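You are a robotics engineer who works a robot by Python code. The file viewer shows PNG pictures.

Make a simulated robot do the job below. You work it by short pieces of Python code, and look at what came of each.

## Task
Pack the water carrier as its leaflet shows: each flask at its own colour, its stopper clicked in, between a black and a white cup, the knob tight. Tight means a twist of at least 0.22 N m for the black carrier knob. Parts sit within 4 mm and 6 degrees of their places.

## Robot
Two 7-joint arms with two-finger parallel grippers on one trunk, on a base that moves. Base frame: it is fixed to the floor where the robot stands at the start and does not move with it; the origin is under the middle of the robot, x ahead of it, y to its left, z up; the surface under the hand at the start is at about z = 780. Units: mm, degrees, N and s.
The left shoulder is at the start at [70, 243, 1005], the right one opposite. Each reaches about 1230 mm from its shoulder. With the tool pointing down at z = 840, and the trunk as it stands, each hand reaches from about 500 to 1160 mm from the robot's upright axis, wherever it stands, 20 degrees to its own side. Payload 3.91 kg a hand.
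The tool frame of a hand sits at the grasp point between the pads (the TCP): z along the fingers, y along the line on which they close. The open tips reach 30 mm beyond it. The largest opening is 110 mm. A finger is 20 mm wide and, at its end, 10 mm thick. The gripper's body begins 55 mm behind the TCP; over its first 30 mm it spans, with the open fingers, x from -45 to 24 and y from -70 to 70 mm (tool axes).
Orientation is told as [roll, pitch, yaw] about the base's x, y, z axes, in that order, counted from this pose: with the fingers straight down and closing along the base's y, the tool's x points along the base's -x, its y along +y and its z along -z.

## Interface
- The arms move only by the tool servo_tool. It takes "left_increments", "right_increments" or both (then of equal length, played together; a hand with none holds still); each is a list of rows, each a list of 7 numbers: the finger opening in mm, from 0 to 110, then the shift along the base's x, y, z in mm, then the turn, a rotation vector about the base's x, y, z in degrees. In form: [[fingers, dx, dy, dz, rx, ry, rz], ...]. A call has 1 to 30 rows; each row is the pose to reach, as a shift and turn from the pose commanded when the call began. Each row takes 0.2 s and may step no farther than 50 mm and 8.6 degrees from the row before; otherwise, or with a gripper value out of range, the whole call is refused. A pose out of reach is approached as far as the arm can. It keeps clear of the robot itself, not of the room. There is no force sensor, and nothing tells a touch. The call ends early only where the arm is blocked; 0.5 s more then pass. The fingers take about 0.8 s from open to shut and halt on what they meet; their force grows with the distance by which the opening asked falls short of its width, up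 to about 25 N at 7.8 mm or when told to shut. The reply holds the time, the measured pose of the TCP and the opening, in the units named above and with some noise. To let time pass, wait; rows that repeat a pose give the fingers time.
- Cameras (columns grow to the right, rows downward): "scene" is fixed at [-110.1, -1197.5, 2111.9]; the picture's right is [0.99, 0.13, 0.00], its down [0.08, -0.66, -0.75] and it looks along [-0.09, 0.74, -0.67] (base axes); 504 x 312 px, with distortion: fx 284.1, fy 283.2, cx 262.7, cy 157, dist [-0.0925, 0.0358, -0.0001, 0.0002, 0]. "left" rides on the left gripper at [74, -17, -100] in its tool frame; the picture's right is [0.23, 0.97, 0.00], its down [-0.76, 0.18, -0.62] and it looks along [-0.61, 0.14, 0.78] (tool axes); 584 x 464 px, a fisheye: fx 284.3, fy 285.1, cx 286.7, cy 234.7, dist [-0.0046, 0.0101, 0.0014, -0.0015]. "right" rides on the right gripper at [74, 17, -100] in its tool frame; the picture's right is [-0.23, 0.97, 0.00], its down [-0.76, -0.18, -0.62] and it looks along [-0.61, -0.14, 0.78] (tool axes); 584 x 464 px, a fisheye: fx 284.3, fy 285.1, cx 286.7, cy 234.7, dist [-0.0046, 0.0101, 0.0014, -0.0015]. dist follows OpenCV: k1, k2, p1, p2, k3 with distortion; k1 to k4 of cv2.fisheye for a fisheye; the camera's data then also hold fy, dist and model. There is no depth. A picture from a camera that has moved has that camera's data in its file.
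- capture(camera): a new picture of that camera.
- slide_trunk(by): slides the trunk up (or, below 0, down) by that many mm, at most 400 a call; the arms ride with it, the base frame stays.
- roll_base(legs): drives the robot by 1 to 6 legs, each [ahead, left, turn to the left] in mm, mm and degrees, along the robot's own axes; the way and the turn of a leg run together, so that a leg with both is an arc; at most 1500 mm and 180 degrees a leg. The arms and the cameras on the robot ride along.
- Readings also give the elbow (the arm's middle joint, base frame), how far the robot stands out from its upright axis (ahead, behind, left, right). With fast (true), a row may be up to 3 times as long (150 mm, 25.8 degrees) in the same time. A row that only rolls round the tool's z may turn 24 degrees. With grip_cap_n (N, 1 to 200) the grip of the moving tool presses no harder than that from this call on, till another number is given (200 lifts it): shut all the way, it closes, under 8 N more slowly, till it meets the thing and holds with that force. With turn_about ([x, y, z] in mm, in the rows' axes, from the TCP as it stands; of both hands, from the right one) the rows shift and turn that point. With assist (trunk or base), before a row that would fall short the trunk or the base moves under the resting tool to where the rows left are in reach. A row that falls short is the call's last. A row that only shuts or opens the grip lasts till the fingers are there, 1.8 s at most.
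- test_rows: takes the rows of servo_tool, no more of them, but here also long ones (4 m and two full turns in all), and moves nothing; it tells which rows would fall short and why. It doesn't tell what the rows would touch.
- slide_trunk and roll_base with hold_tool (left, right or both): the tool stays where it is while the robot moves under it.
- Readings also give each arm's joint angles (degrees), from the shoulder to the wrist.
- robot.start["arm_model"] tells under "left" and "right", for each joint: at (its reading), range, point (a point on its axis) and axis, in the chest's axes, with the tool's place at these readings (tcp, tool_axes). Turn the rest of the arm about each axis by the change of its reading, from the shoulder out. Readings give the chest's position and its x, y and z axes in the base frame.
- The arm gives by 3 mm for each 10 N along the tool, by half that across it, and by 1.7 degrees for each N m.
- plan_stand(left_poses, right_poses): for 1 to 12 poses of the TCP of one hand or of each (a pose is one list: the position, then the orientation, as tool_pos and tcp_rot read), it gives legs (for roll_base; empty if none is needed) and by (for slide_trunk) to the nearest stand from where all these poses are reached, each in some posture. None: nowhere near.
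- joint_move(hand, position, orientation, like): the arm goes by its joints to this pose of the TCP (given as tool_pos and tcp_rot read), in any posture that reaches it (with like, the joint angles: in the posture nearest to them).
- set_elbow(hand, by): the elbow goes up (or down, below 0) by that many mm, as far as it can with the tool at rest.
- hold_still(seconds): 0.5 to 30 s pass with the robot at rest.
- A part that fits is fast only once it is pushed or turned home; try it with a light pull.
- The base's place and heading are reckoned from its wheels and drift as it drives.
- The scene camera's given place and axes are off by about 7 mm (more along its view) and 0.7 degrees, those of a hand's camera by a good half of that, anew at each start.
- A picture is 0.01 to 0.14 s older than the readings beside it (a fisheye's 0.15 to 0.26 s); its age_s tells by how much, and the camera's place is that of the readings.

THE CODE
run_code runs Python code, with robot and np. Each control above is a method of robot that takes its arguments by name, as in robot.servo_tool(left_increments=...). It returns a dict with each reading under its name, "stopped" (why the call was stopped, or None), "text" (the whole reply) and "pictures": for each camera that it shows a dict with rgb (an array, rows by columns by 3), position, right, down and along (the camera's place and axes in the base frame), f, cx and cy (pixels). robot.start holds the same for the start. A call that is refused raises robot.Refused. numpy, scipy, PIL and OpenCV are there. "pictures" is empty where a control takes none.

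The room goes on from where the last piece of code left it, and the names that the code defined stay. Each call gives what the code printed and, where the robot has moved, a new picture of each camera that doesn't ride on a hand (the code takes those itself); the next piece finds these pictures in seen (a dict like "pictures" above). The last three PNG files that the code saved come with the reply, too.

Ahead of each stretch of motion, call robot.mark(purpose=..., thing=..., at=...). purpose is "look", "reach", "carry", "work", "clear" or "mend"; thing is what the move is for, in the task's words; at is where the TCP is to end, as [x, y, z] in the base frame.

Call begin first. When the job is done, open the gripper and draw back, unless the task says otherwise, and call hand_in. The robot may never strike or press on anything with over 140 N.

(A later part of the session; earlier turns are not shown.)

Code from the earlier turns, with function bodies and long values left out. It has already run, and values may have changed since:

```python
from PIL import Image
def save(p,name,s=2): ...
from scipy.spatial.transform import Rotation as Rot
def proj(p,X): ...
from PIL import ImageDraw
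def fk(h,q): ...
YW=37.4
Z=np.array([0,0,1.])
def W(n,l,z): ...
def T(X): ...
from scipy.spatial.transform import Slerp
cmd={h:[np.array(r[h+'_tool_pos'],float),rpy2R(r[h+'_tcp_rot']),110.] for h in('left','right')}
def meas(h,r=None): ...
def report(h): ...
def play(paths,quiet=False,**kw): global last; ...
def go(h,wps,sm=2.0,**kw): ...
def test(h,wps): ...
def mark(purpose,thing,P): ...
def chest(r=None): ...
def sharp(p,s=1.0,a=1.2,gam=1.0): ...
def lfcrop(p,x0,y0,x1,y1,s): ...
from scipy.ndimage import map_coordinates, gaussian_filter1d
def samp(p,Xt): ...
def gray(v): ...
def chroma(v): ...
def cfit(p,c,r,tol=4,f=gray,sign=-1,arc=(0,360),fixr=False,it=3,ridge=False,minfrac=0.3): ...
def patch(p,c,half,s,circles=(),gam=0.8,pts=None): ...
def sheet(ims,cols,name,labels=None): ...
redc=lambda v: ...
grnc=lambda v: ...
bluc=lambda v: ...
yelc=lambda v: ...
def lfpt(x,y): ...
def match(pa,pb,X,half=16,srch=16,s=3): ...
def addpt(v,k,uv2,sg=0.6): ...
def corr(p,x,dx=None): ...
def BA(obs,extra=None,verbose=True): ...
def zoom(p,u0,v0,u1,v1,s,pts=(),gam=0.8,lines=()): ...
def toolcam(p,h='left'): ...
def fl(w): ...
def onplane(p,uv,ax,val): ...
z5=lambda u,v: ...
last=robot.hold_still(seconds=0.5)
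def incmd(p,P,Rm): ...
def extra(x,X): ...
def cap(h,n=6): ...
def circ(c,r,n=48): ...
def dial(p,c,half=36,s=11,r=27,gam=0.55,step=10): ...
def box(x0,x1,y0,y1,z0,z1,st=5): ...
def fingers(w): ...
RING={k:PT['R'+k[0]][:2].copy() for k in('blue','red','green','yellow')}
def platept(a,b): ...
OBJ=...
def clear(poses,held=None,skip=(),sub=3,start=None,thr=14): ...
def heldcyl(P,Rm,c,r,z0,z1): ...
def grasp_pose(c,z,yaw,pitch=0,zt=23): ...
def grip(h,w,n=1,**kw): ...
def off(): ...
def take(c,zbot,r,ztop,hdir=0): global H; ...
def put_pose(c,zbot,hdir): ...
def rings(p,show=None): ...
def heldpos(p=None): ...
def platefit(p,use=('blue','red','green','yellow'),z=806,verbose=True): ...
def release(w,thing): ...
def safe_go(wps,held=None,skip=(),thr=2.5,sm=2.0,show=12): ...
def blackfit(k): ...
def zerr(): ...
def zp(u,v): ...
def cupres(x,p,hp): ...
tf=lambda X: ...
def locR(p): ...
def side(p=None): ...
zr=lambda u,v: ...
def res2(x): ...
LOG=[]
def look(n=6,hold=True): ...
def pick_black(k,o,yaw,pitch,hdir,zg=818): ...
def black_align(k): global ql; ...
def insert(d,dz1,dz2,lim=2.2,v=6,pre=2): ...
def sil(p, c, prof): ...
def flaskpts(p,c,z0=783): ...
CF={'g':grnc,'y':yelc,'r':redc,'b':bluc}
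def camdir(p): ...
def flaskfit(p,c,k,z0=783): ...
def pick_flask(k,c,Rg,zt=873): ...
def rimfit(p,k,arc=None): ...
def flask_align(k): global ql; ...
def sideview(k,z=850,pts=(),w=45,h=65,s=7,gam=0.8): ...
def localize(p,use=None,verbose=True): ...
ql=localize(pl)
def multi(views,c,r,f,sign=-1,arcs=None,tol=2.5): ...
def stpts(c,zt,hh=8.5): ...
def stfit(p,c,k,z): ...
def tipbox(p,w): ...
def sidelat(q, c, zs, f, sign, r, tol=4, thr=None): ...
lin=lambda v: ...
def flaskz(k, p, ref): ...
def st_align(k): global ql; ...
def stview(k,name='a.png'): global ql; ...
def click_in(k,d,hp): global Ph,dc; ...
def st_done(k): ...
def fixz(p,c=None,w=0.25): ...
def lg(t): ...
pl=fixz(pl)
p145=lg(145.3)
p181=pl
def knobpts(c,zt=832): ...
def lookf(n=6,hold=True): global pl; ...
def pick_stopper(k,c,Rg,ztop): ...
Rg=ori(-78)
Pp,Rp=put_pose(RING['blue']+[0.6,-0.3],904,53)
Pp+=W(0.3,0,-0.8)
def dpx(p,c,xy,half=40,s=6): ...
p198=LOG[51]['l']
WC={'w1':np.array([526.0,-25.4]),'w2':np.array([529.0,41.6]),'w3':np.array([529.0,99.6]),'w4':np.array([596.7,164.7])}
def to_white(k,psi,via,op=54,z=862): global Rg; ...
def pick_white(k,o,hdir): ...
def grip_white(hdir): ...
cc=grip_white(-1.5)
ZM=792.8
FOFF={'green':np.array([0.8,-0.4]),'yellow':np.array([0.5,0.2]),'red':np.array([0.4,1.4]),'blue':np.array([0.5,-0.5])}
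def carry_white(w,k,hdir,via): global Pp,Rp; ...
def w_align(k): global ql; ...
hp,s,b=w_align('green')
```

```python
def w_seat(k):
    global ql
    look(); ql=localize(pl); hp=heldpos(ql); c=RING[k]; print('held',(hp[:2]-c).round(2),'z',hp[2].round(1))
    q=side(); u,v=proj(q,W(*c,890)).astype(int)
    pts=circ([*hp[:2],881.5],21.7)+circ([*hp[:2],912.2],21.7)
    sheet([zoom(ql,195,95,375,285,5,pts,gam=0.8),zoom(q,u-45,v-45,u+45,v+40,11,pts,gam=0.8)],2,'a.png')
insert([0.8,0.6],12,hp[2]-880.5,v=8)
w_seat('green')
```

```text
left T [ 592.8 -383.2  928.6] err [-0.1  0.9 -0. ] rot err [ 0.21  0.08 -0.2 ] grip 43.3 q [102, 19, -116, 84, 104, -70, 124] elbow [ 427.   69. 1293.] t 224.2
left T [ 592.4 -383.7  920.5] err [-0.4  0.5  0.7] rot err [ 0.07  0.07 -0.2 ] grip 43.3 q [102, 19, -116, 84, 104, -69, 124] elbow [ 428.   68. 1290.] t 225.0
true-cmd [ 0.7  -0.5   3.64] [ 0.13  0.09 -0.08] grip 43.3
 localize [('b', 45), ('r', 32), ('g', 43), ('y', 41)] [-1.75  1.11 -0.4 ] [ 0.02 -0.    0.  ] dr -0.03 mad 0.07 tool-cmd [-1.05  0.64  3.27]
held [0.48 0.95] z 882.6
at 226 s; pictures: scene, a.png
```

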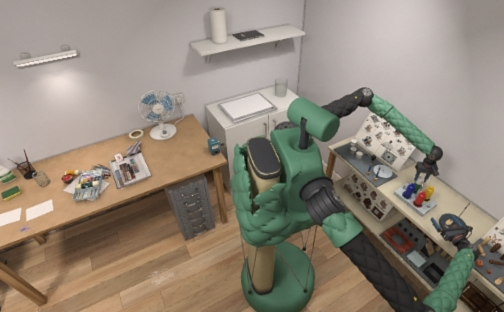

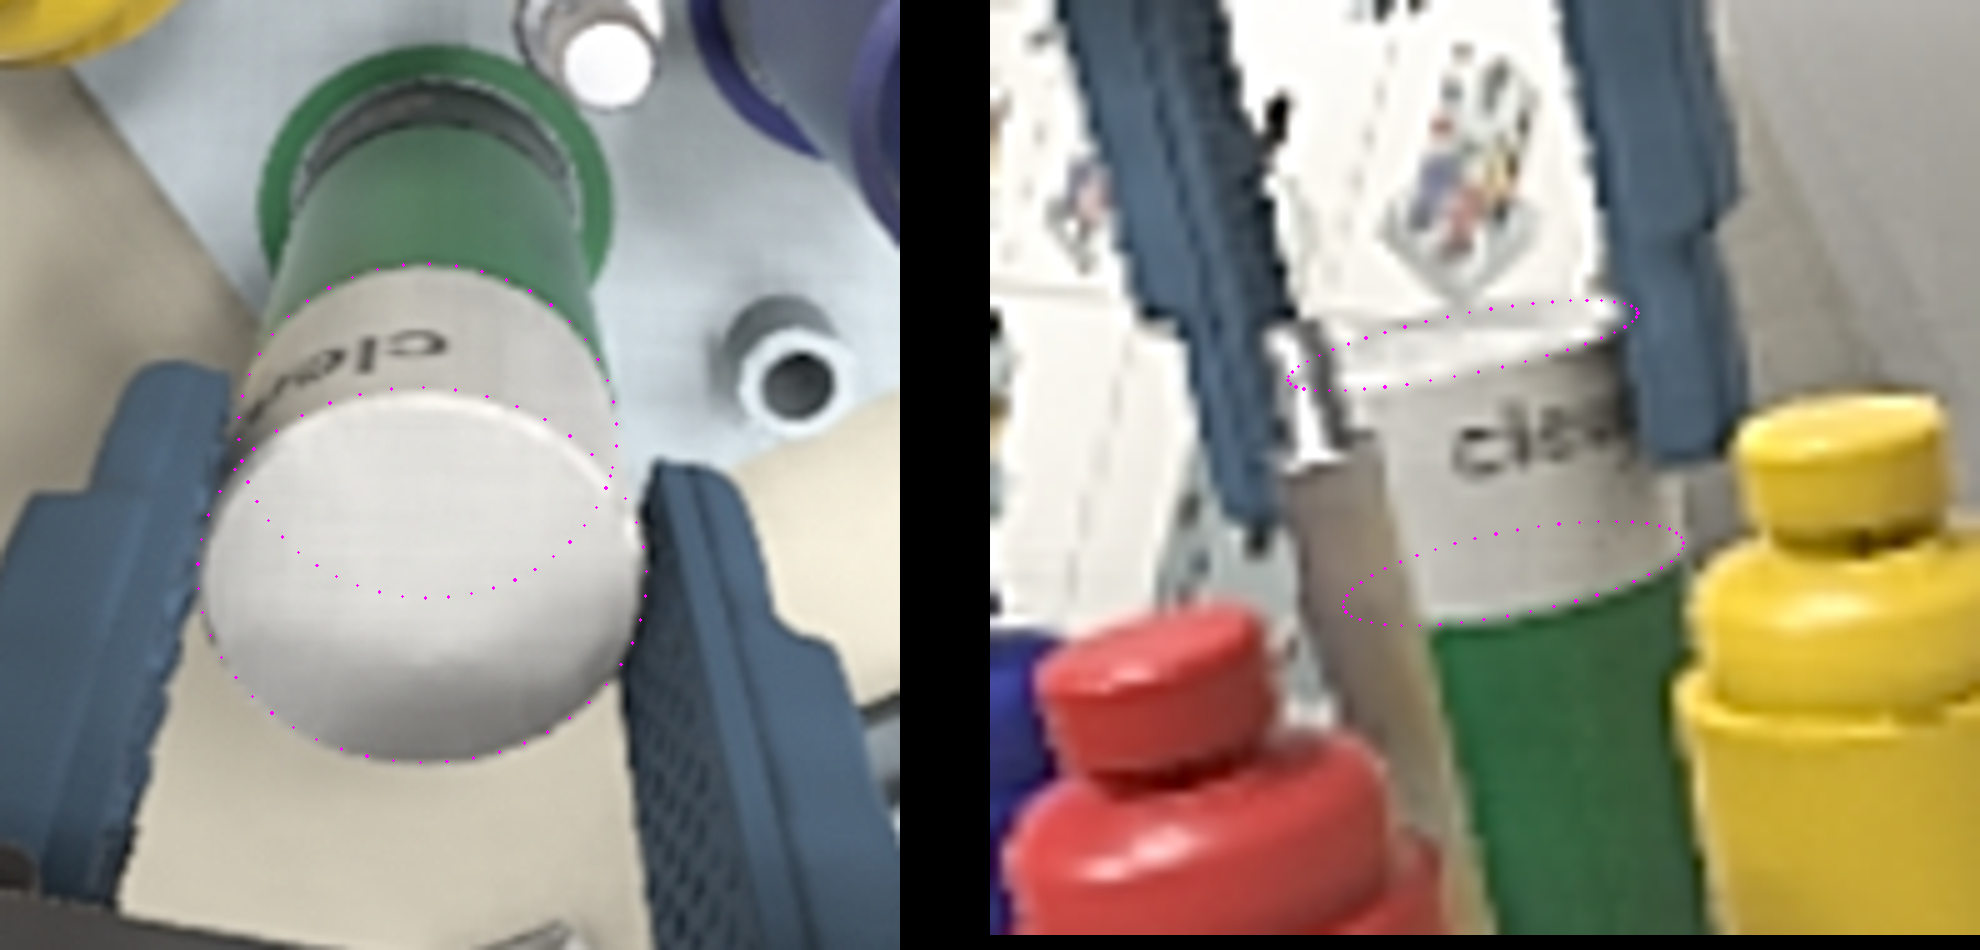

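```python
release(54,'white cup'); OBJ['Wg']=[*RING['green'],21.8,912.3]
o=to_white('w2',-58,[48,(580,-335,985,0.2),(540,-90,950,0.8)])
sheet([Image.fromarray(pl['rgb']).resize((876,696)),dial(pl,(*o['c'][:2],803.5),half=36,s=10),sideview('green',880,w=50,h=45,s=7)],2,'a.png')
```

```text
grip 54.5
19 rows {('fing', 'Fg'): (4.9, 0), ('fing', 'Wg'): (4.8, 0), ('fing', 'w2'): (10.0, 18)}
left T [529.3  40.9 862.7] err [ 0.3 -0.7  0.7] rot err [-0.14  0.03  0.1 ] grip 54.5 q [103, 62, -122, 112, 87, -68, 6] elbow [ 282.  445. 1244.] t 231.4
true-cmd [-0.31 -0.07  1.2 ] [-0.3  -0.13  0.16] grip 54.5
[527.72  41.51 823.5 ] 0.19 0.8055555555555556
at 232 s; pictures: scene, a.png
```

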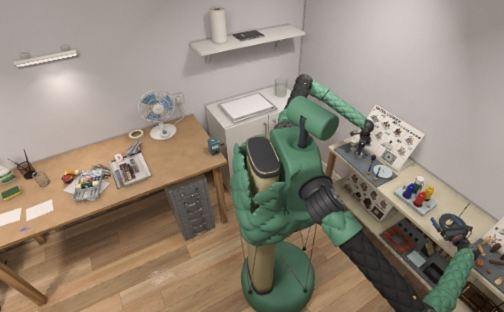

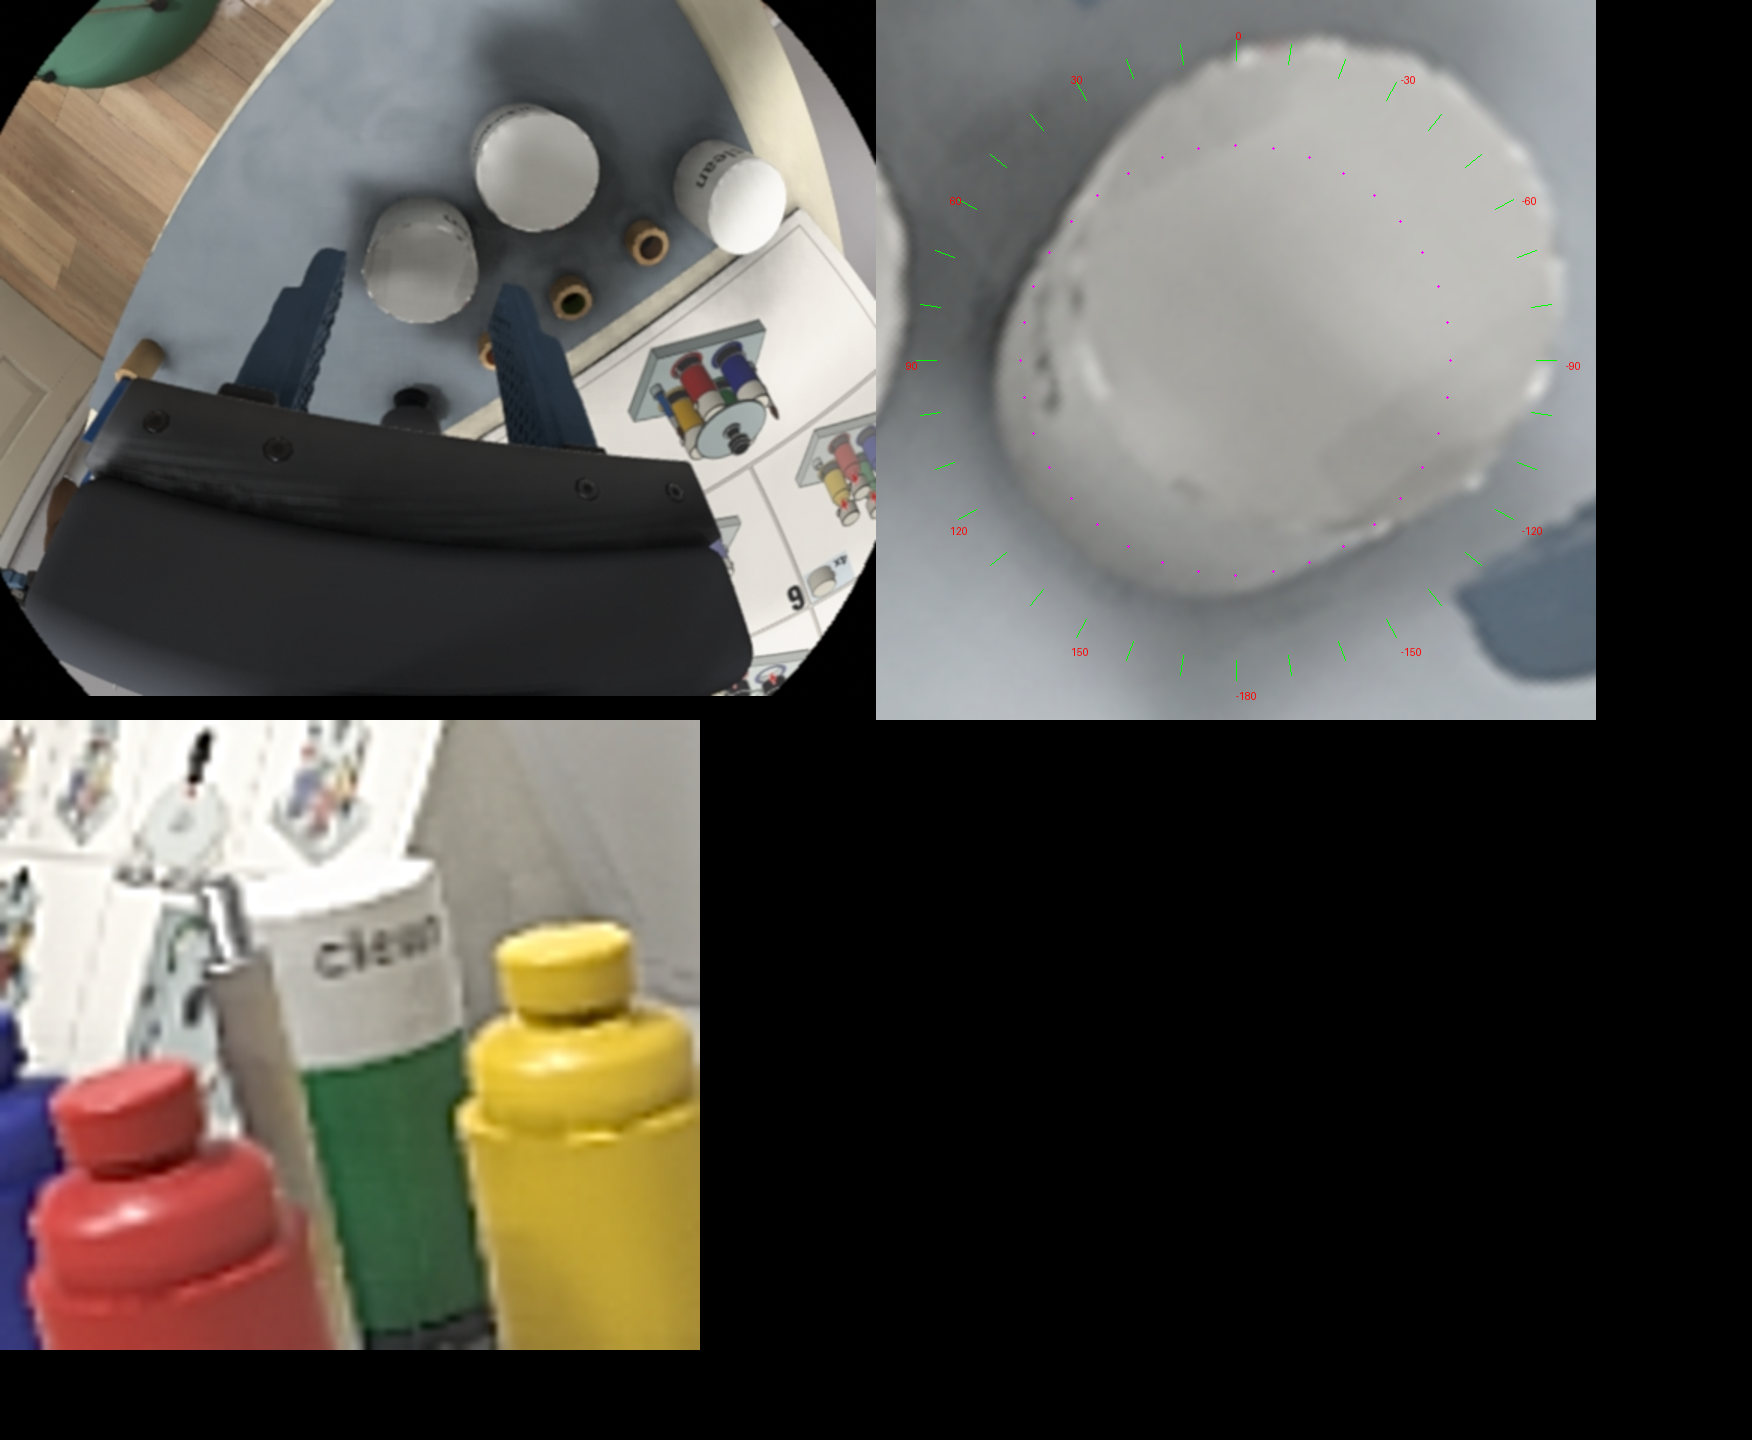

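```python
def grip_white(hdir):
    grip('left',0); lookf(); t=T(pl['tP'])[:2]; a=camdir(pl)
    if not 41.5<last['left_gripper_width']<45: save(pl,'l.png'); raise RuntimeError('odd width')
    o2=cfit(pl,(*t,823.5),21.7,tol=3.5,sign=-1,fixr=True,arc=(a+125,a+235))
    o3=cfit(pl,(*o2['c'][:2],ZM),21.7,tol=2.5,sign=-1,fixr=True,arc=(a-60,a+60))
    print('top',(o2['c'][:2]-t).round(2),o2['mad'].round(2),'foot',o3 and ((o3['c'][:2]-t).round(2),o3['mad'].round(2)))
    cc=o2['c'][:2]
    zoom(pl,200,110,370,290,4,circ([*cc,823.5],21.7)+circ([*cc,ZM],21.7),gam=0.9).save('g.png')
    if np.linalg.norm(cc-t)>3 or o2['mad']>0.5: raise RuntimeError('odd grip')
    take(cc,ZM,21.7,823.5,hdir); H['R']=cmd['left'][1].T@Rot.from_euler('z',YW+hdir,degrees=True).as_matrix(); H['p'][1]=-0.6
    return cc
def pick_white(k,o,hdir):
    c=o['c'][:2]; d=off(); d[2]=0
    go('left',[(W(*c,832.5)-d+0.5*Rg[:,1],Rg,None,14)],1.0)
    if zerr()>2.5: raise RuntimeError('blocked')
    return grip_white(hdir)
cc=pick_white('w2',o,-105.3); del OBJ['w2h']
carry_white('w2','yellow',-88,[(535,-10,935,0.15),(575,-240,990,0.6),(590,-400,988,0.9)])
hp,s,b=w_align('yellow')
```

```text
left T [528.6  42.1 831.2] err [ 0.1  0.3 -1.3] rot err [-0.14  0.03  0.1 ] grip 54.5 q [100, 62, -122, 111, 86, -66, 6] elbow [ 288.  441. 1231.] t 232.8
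grip 43.1
true-cmd [-0.52 -1.52  0.57] [-0.24 -0.05  0.22] grip 43.1
top [-0.94  0.  ] 0.15 foot (array([-0.66, -0.07]), np.float64(0.09))
in hand [ 0.58 -0.76 40.52]
18 rows {('held', 'Fy'): (7.2, 17)}
left T [ 597.  -461.7  940.6] err [ 1.2  0.5 -0.1] rot err [-0.16  0.27  0.  ] grip 43.1 q [98, 12, -110, 75, 103, -74, 34] elbow [ 426.    3. 1268.] t 238.9
true-cmd [ 0.05 -1.38  1.55] [-0.23  0.07 -0.04] grip 43.1
 localize [('b', 34), ('r', 41), ('g', 45), ('y', 42)] [ 0.38  1.8  -0.32] [ 0.04 -0.01  0.05] dr -0.04 mad 0.1 tool-cmd [0.47 0.54 0.72]
held [0.96 0.69] z 900.9 top (array([-1.08,  2.29]), 0.24) rim (array([0.83, 0.68]), 0.01) shoulder (array([0.3 , 0.91]), 0.02)
at 239 s; pictures: scene, g.png, a.png
```

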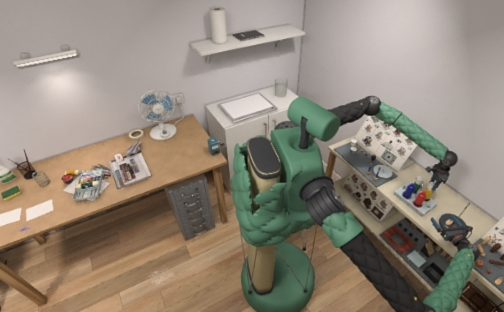

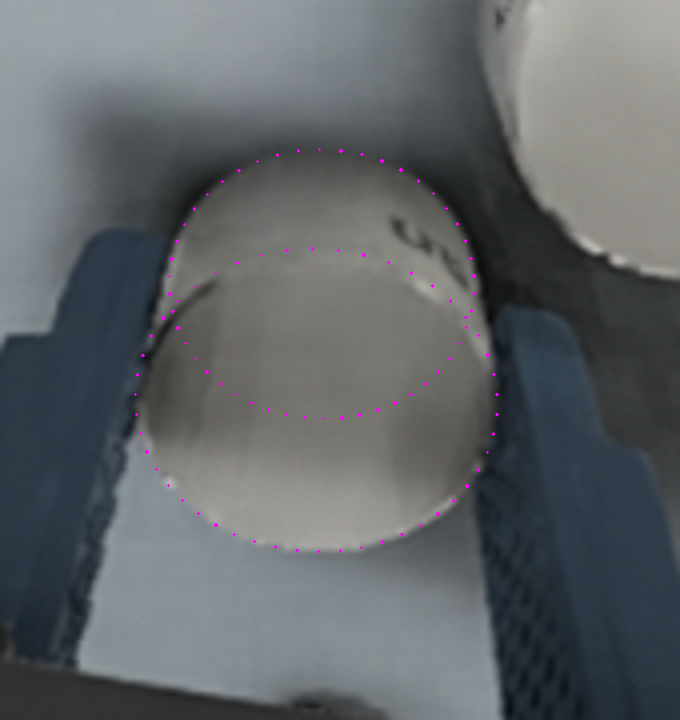

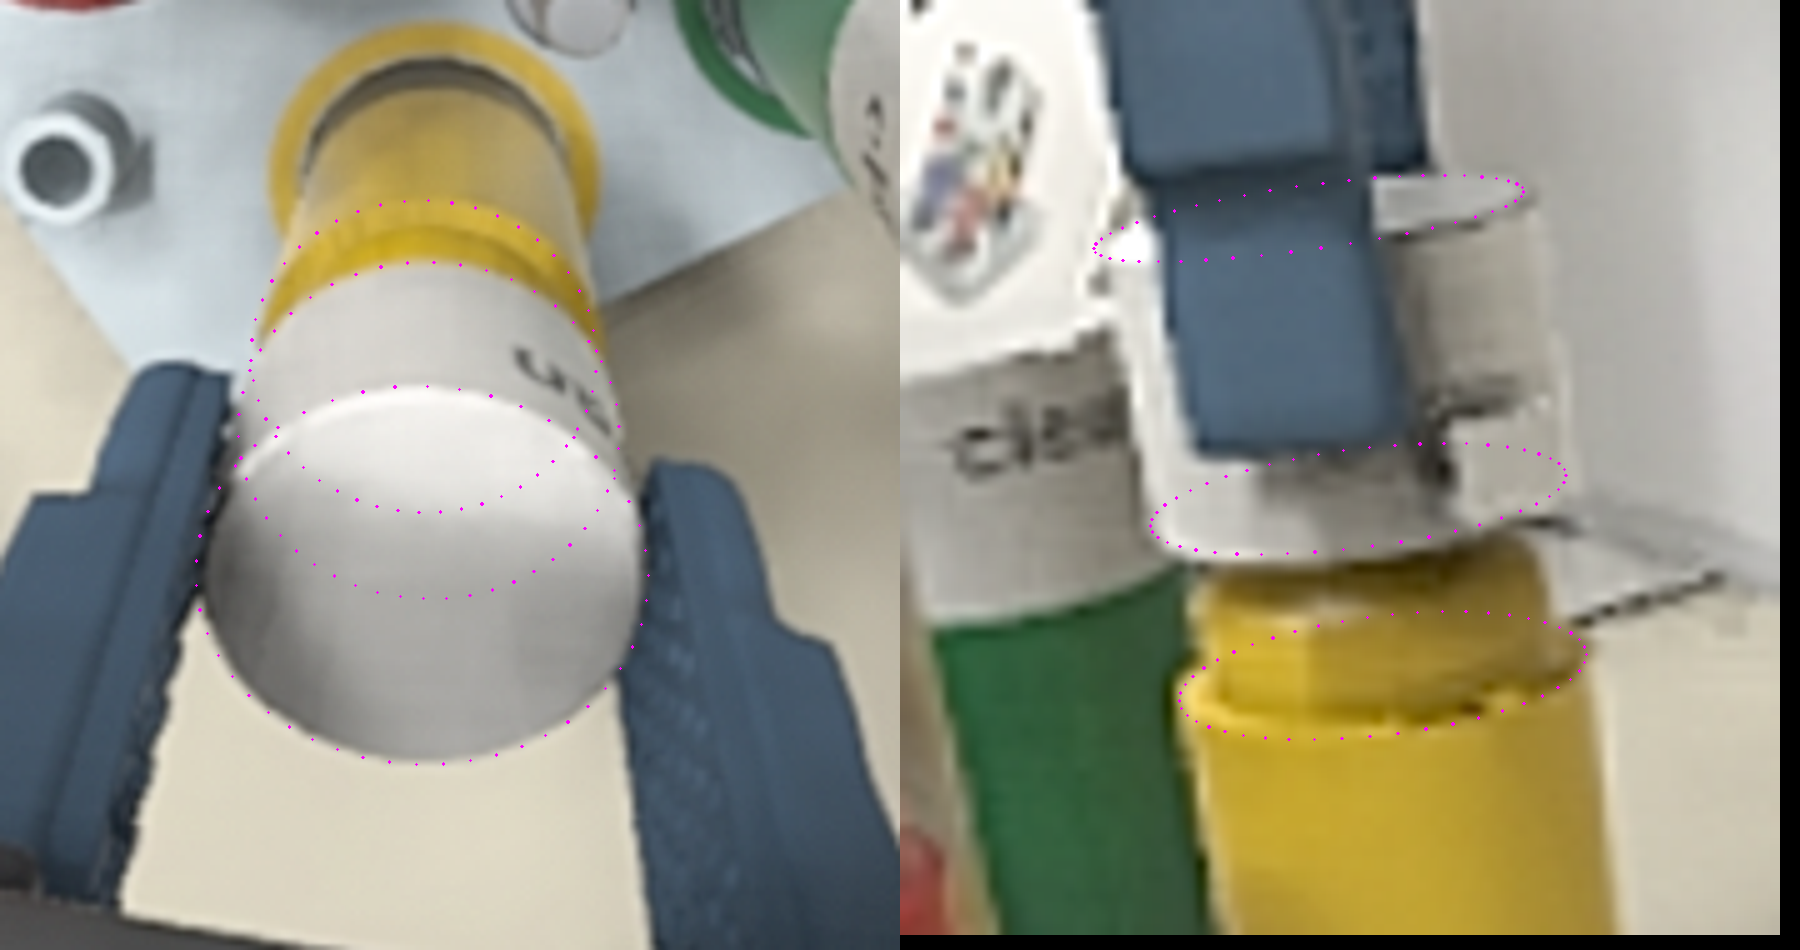

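```python
insert([-0.7,0.3],12,hp[2]-880.6,v=8)
w_seat('yellow')
```

```text
left T [ 595.8 -461.5  928.8] err [0.7 0.4 0.1] rot err [-0.16  0.27  0.  ] grip 43.1 q [98, 12, -111, 75, 103, -73, 34] elbow [ 427.    1. 1264.] t 240.3
left T [ 596.4 -460.8  922.1] err [1.4 1.1 1.7] rot err [-0.07 -0.08 -0.1 ] grip 43.1 q [98, 12, -112, 75, 103, -73, 34] elbow [ 425.    2. 1262.] t 241.1
true-cmd [2.1  0.32 1.97] [-0.1  -0.09  0.01] grip 43.1
 localize [('b', 33), ('r', 41), ('g', 45), ('y', 42)] [-1.14  0.33  0.08] [0.02 0.02 0.04] dr -0.05 mad 0.1 tool-cmd [0.96 0.73 2.02]
held [0.81 1.17] z 881.9
at 242 s; pictures: scene, a.png
```

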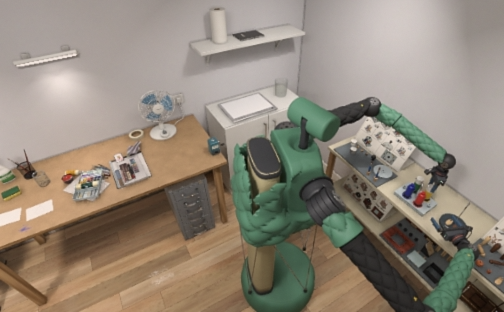

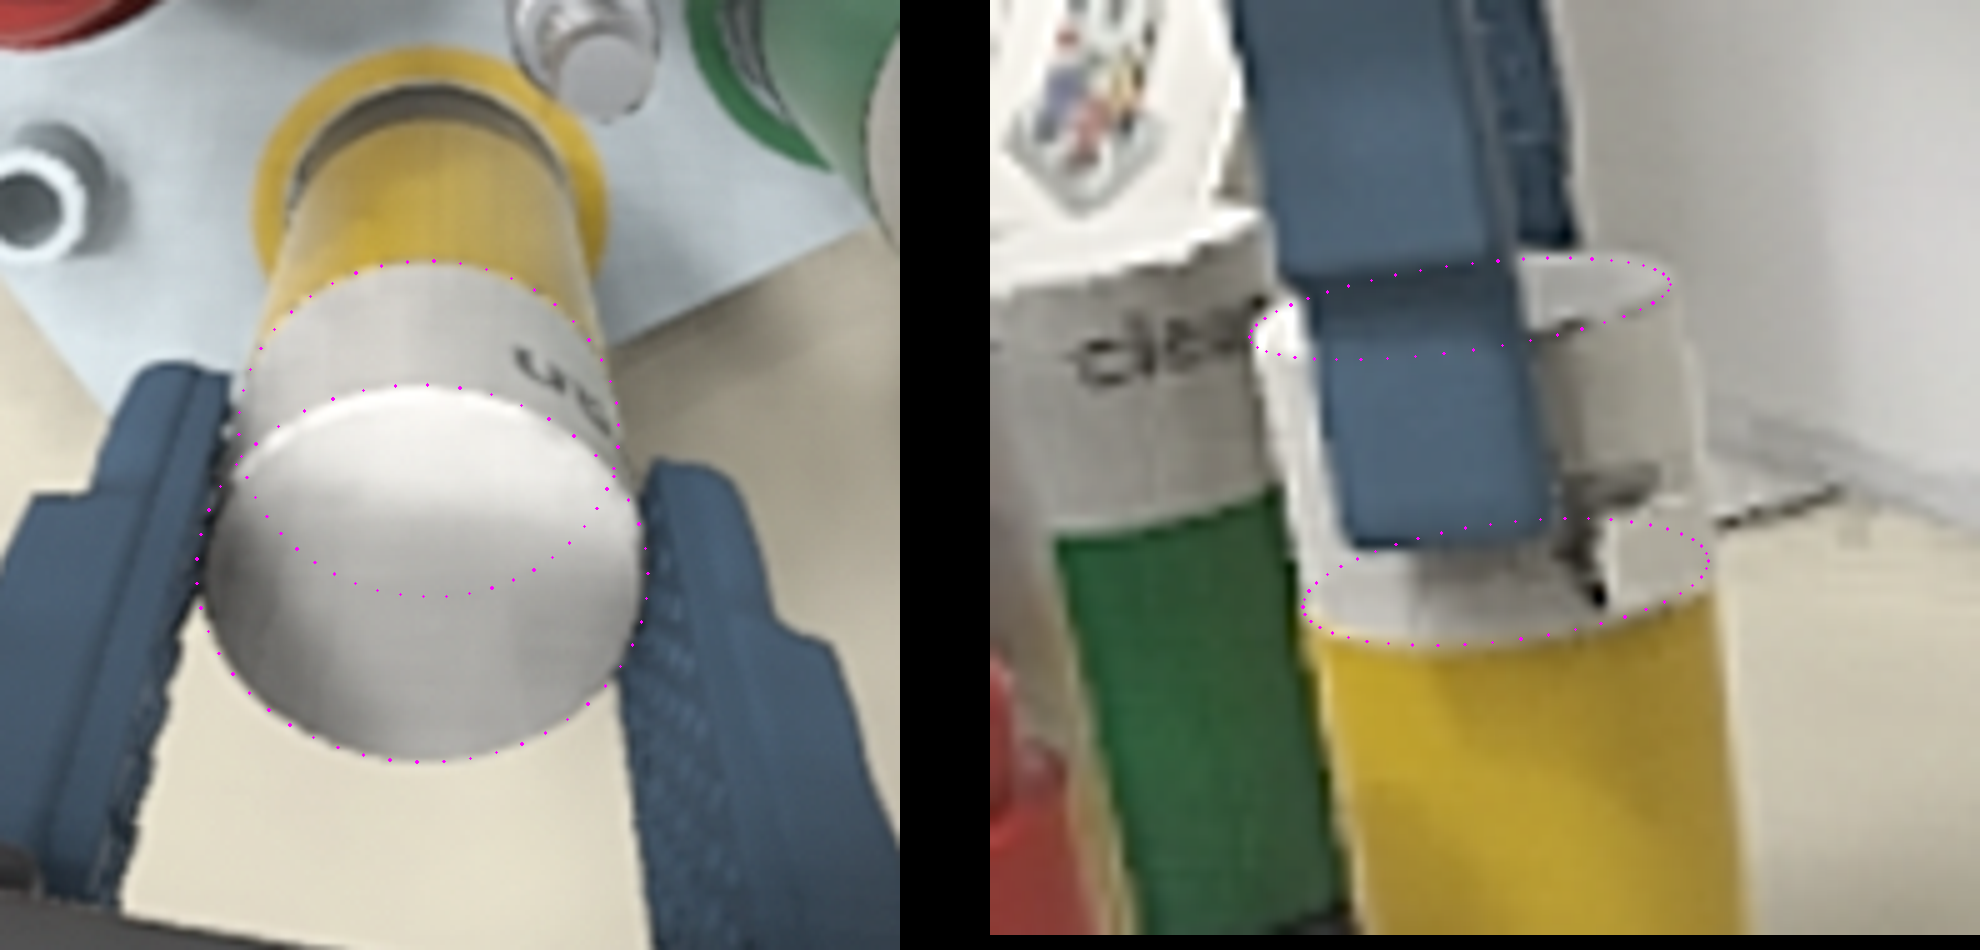

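```python
release(54,'white cup'); OBJ['Wy']=[*RING['yellow'],21.8,912.3]
WC['w3']=np.array([528.3,99.5])
o=to_white('w3',-45,[52,(585,-410,988,0.2),(540,-60,955,0.8)])
o4=cfit(pl,(*WC['w4'],823.5),21.7,tol=3,sign=-1,fixr=True); print(o4['c'],o4['mad'])
sheet([Image.fromarray(pl['rgb']).resize((876,696)),dial(pl,(*o4['c'][:2],803.5),half=36,s=10)],2,'a.png')
```

```text
grip 54.2
18 rows {('fing', 'Fy'): (4.5, 0), ('fing', 'Wy'): (4.1, 1), ('fing', 'w3'): (9.7, 17)}
left T [528.5  99.  861.6] err [ 0.2 -0.5 -0.4] rot err [-0.07  0.21  0.1 ] grip 54.2 q [105, 68, -124, 112, 88, -69, 14] elbow [ 243.  479. 1240.] t 246.9
true-cmd [-0.3  -1.31  0.47] [-0.09  0.26  0.11] grip 54.2
[527.73  99.39 823.5 ] 0.2 0.9027777777777778
[595.52264204 164.48278954 823.5       ] 0.190877412478347
at 247 s; pictures: scene, a.png
```

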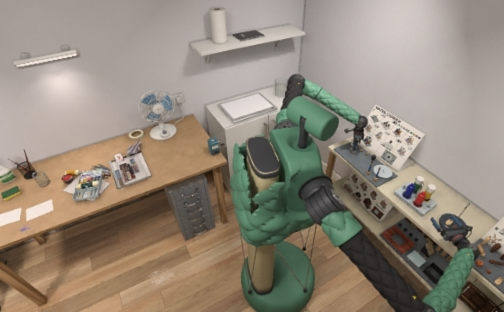

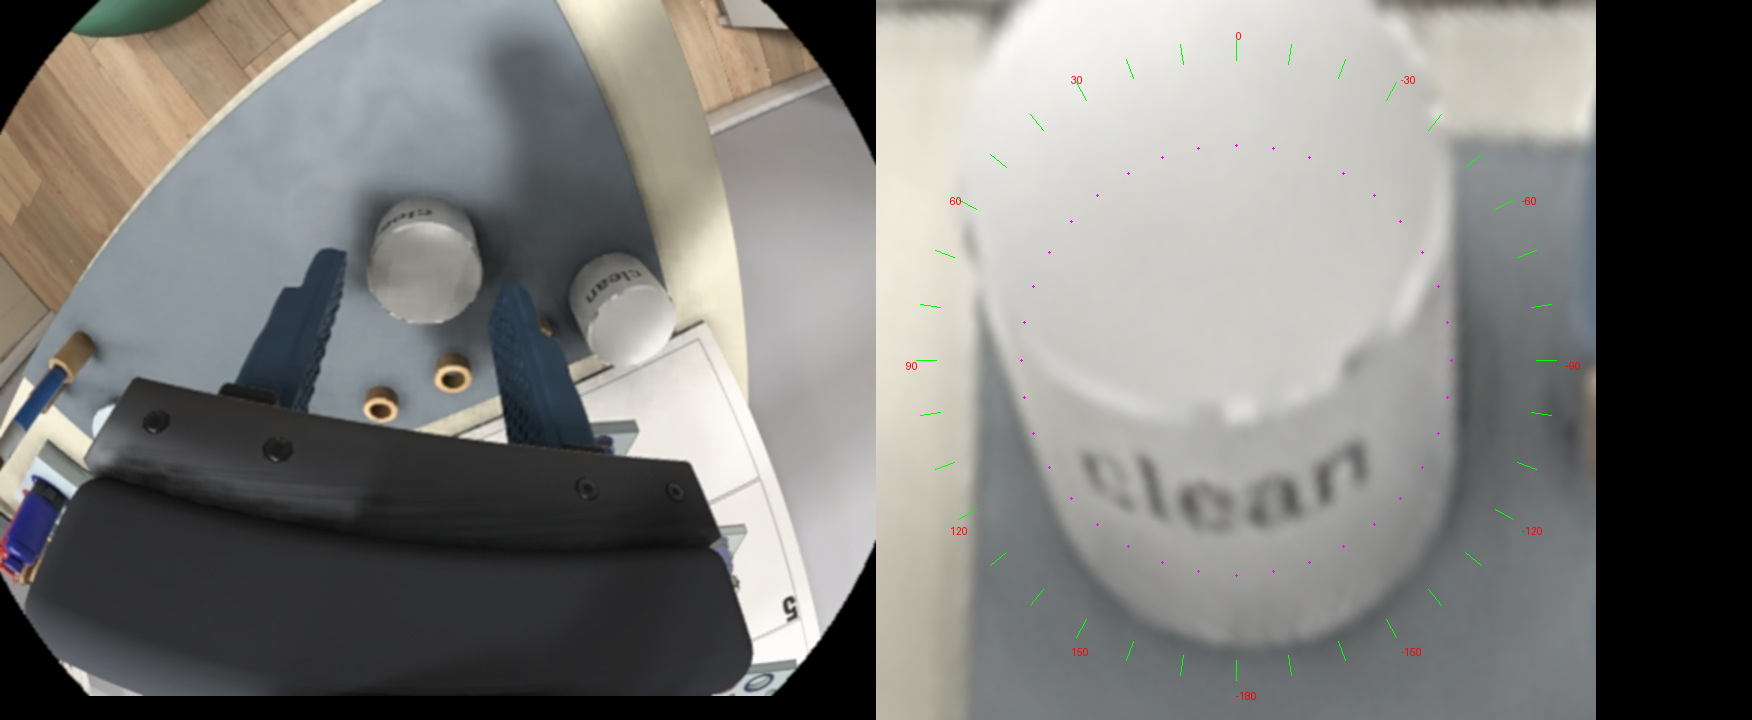

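```python
def unwrap(p,c,a0,z0,z1,s=10,half=70,r=21.7):
    an=np.radians(a0+np.arange(-half,half,1/5)); zs=np.arange(z1,z0,-1/s)
    X=np.stack([np.broadcast_to(c[0]+r*np.cos(an),(len(zs),len(an))),np.broadcast_to(c[1]+r*np.sin(an),(len(zs),len(an))),np.broadcast_to(zs[:,None],(len(zs),len(an)))],-1)
    im=Image.fromarray(np.clip(samp(p,X)*1.3,0,255).astype('uint8')); d=ImageDraw.Draw(im)
    for a in range(-half,half,10): d.line([((a+half)*5,0),((a+half)*5,14)],fill=(255,0,0)); d.text(((a+half)*5+2,14),str(a),fill=(255,0,0))
    return im
o2=cfit(p198,(*WC['w2'],823.5),21.7,tol=3,sign=-1,fixr=True)
sheet([unwrap(pl,o4['c'],180,792,824),unwrap(p198,o2['c'],74.7,792,824),unwrap(pl,o['c'],178.5,792,824)],1,'u.png'); p247=pl
WC['w4']=np.array([596.0,165.3])
cc=pick_white('w3',o,-1.5)
carry_white('w3','blue',92,[(535,40,935,0.15),(530,-240,985,0.7)])
hp,s,b=w_align('blue')
```

```text
left T [527.5 100.6 832.1] err [-0.9 -0.4 -0.4] rot err [-0.14  0.28  0.1 ] grip 54.2 q [101, 68, -122, 111, 86, -67, 14] elbow [ 250.  474. 1223.] t 248.4
grip 43.2
true-cmd [-0.74 -1.77  0.58] [-0.21 -0.03  0.03] grip 43.2
top [-0.7  -0.46] 0.21 foot (array([-0.65, -0.22]), np.float64(0.1))
in hand [ 0.23 -0.78 40.52]
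18 rows {('held', 'Fb'): (7.2, 17)}
left T [ 513.8 -387.4  940.7] err [-0.4 -0.  -0. ] rot err [ 0.27  0.16 -0.1 ] grip 43.2 q [102, 21, -112, 94, 100, -72, 134] elbow [ 429.   89. 1284.] t 254.4
true-cmd [0.58 0.22 1.19] [ 0.37  0.18 -0.08] grip 43.2
 localize [('b', 43), ('r', 40), ('y', 36)] [-1.47  0.5  -0.03] [-0.    0.01  0.01] dr -0.04 mad 0.08 tool-cmd [-0.91  0.73  0.94]
held [-0.48  0.35] z 901.1 top (array([0.78, 1.77]), 0.21) rim (array([-0.77,  0.14]), 0.09) shoulder (array([ 0.13, -0.83]), 0.1)
at 255 s; pictures: scene, u.png, g.png, a.png
```

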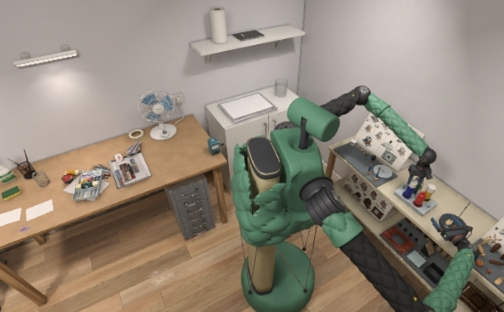

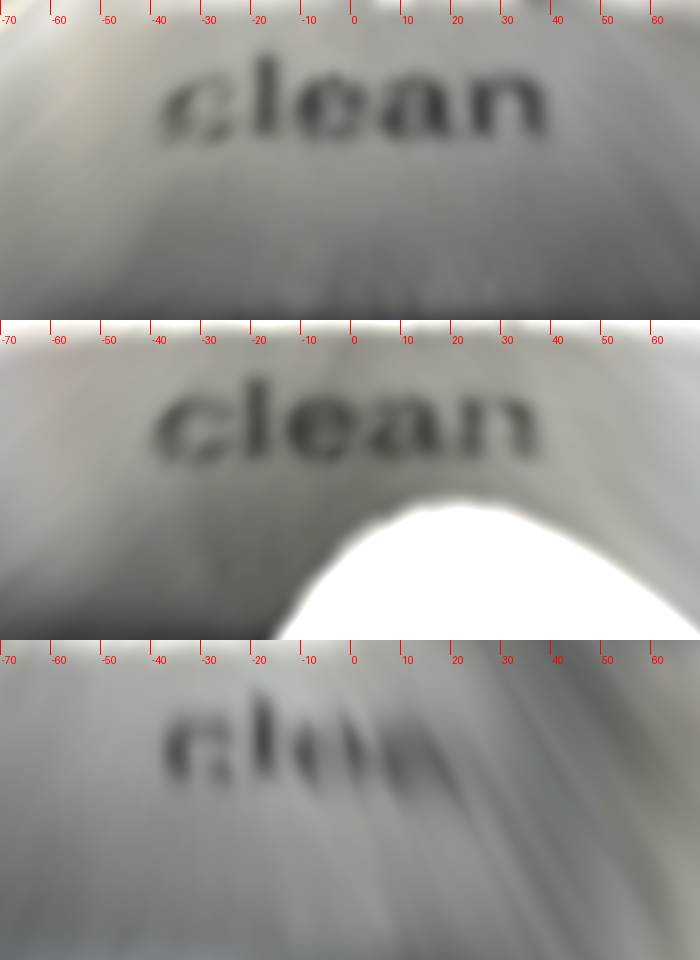

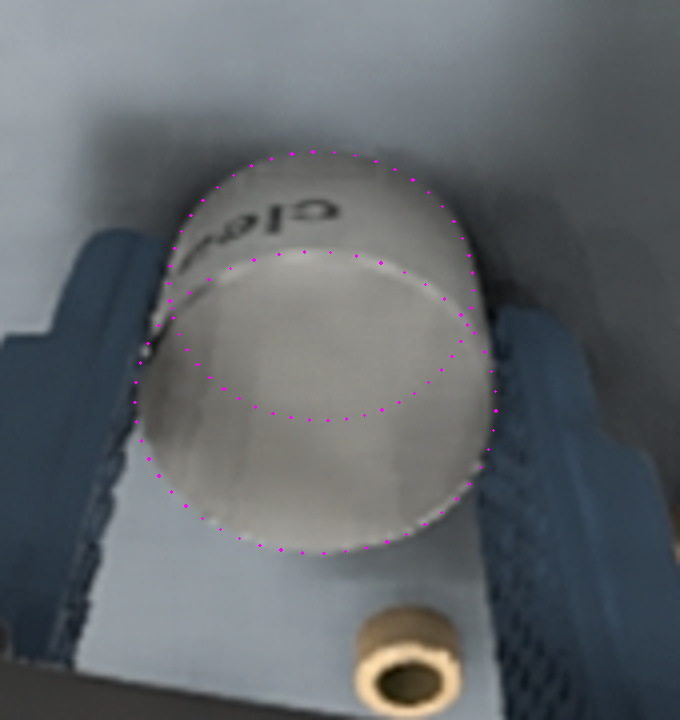

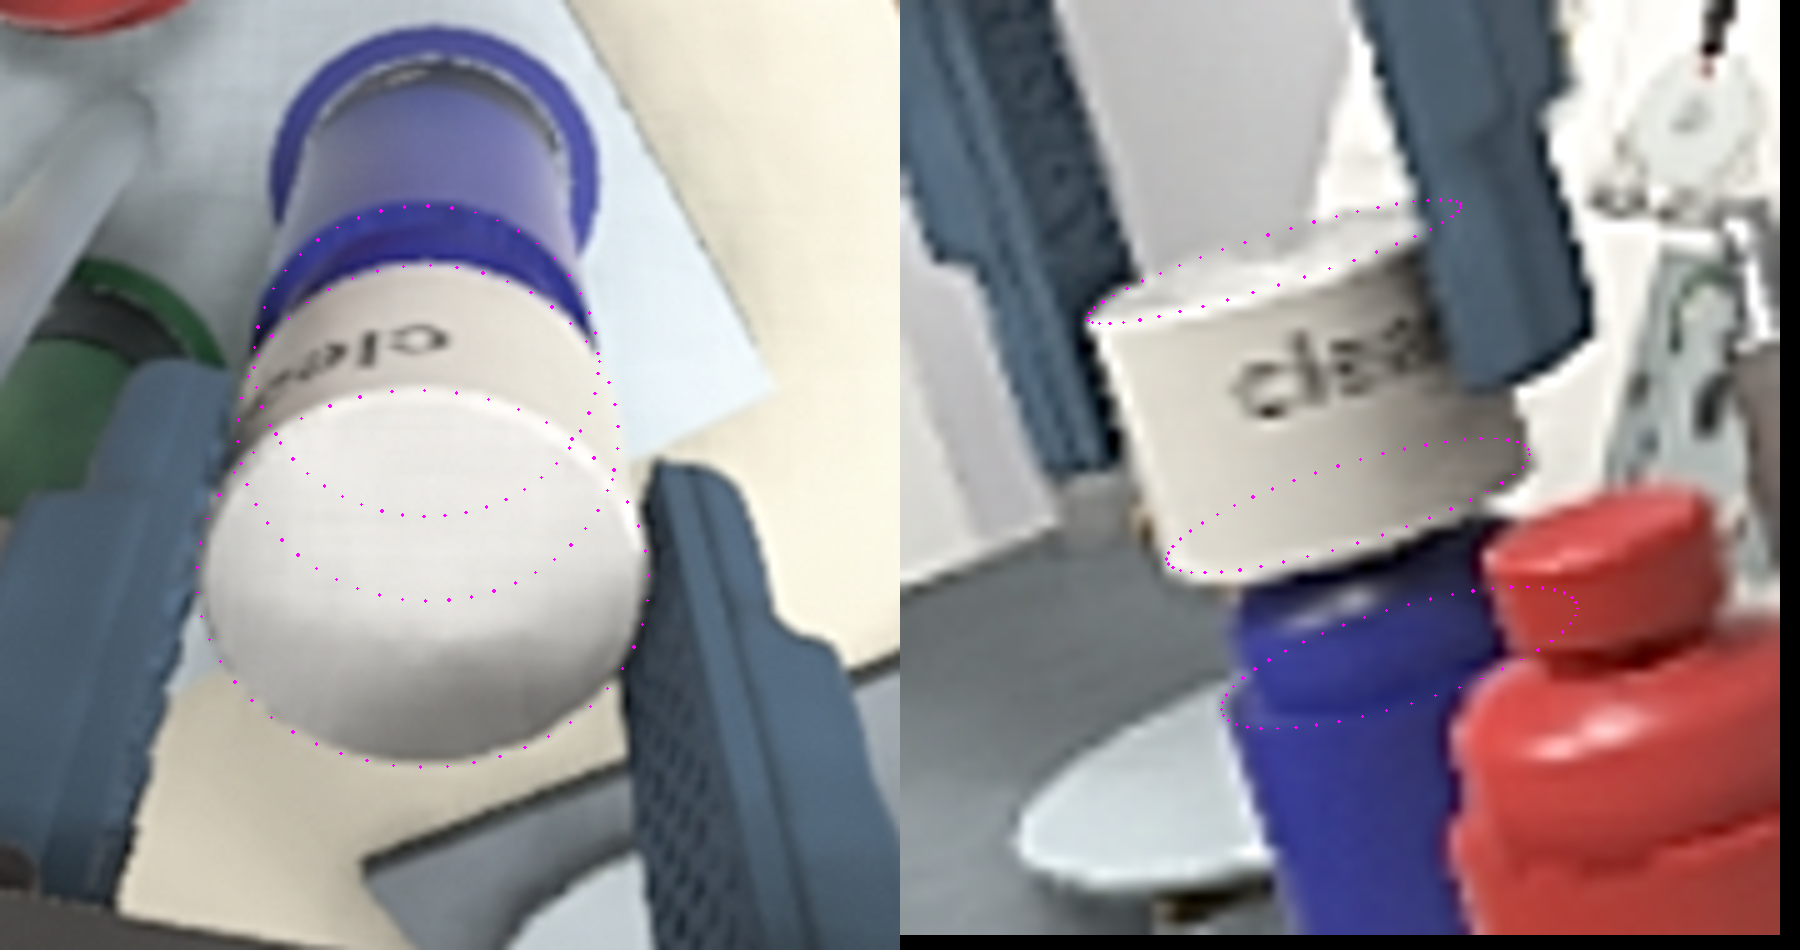

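```python
insert([0.8,-1.0],12,hp[2]-880.6,v=8)
w_seat('blue')
```

```text
left T [ 514.9 -388.4  929.3] err [-0.  -0.   0.6] rot err [ 0.27  0.16 -0.1 ] grip 43.2 q [101, 21, -112, 94, 99, -71, 134] elbow [ 429.   85. 1282.] t 255.8
left T [ 514.7 -388.5  921.6] err [-0.2 -0.1  1.4] rot err [ 0.13  0.15 -0.2 ] grip 43.2 q [100, 21, -112, 94, 98, -71, 134] elbow [ 430.   87. 1277.] t 256.5
true-cmd [ 0.24 -0.03  3.02] [ 0.24  0.12 -0.08] grip 43.2
 localize [('b', 43), ('r', 40), ('y', 31)] [-1.1   0.04 -0.35] [0.01 0.04 0.04] dr -0.01 mad 0.06 tool-cmd [-0.97  0.05  2.65]
held [ 0.22 -1.28] z 882.3
at 257 s; pictures: scene, a.png
```

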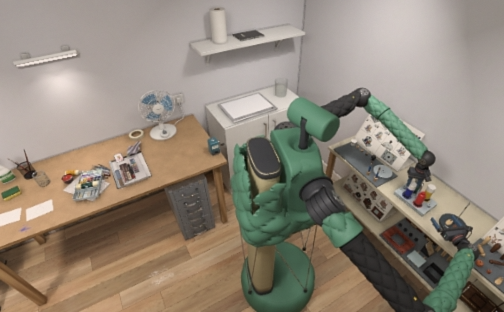

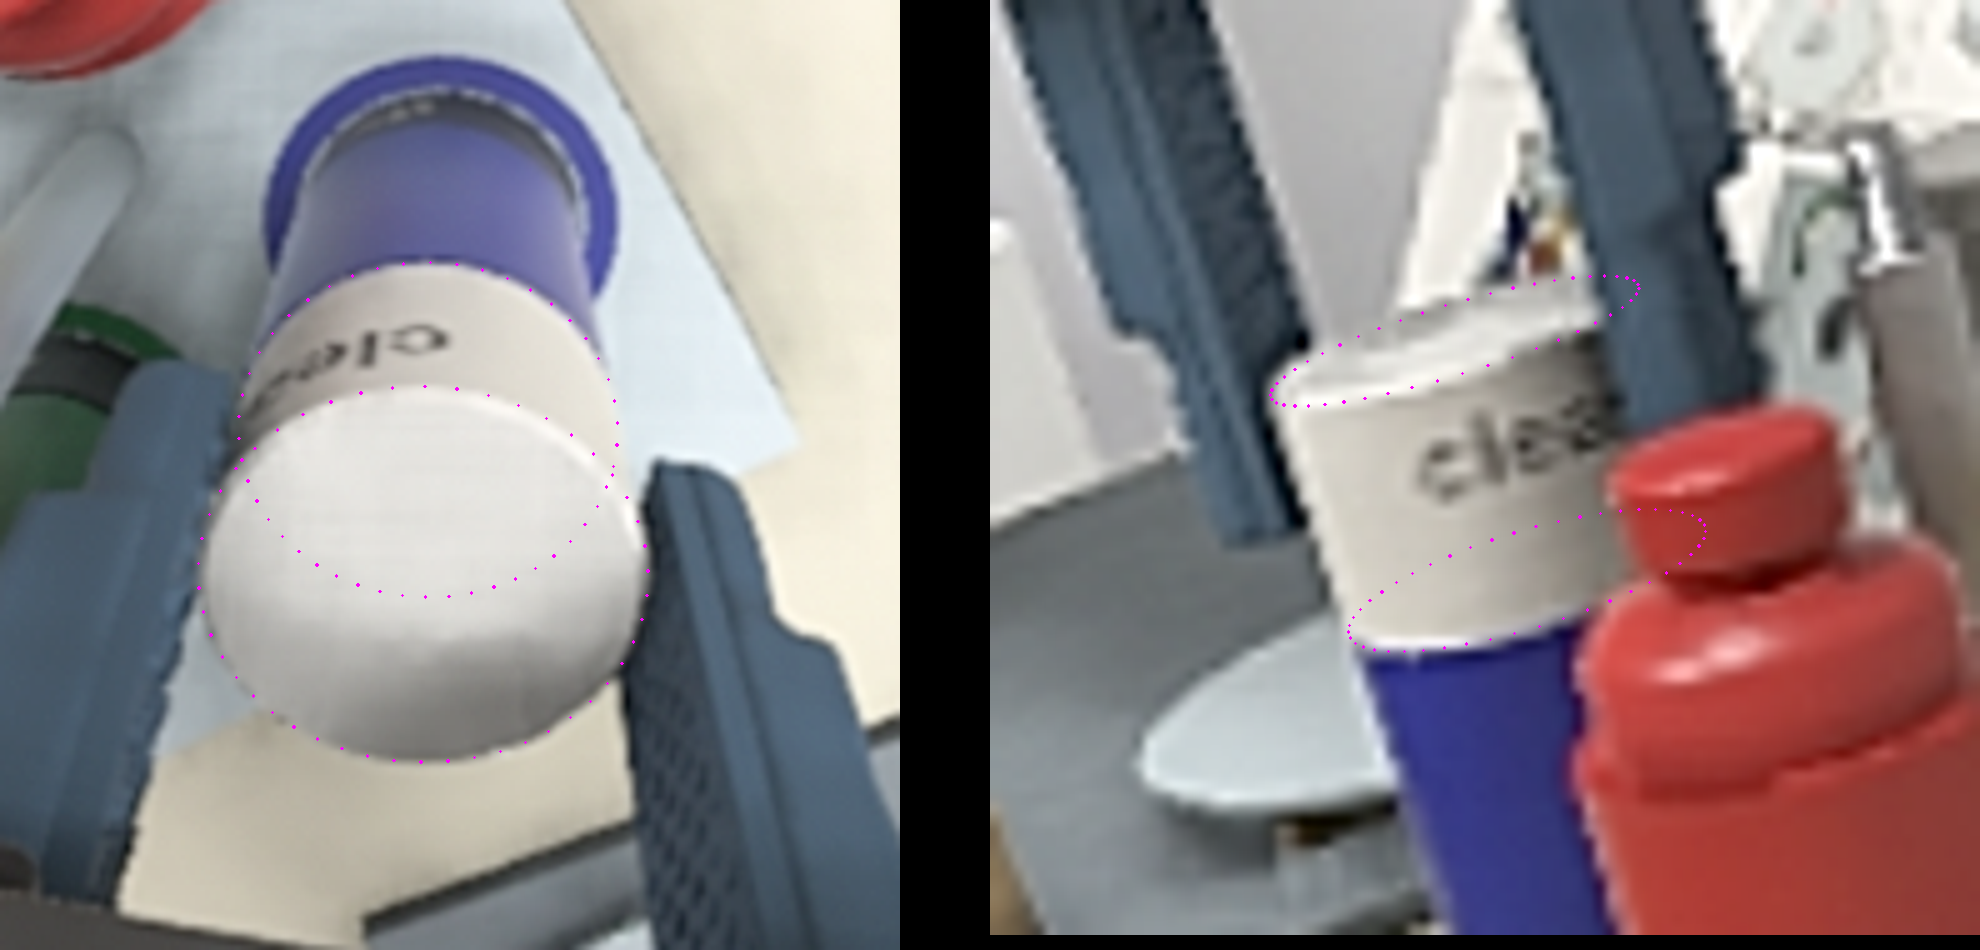

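```python
release(54,'white cup'); OBJ['Wb']=[*RING['blue'],21.8,912.3]
o=to_white('w4',42,[50,(522,-335,985,0.2),(575,40,945,0.8)])
```

```text
grip 54.6
18 rows {('fing', 'post'): (5.2, 0), ('fing', 'stud'): (3.7, 0), ('fing', 'Fb'): (3.9, 0), ('fing', 'Wb'): (3.8, 0), ('fing', 'w4'): (9.5, 17)}
left T [595.1 165.4 862. ] err [-0.9  0.1  0. ] rot err [-0.15 -0.13  0.1 ] grip 54.6 q [102, 69, -122, 102, 90, -69, 89] elbow [ 241.  484. 1231.] t 262.2
true-cmd [-0.04 -0.84  0.68] [-0.04 -0.03  0.26] grip 54.6
[597.54 163.21 823.5 ] 0.1 0.9861111111111112
at 263 s; pictures: scene, a.png
```

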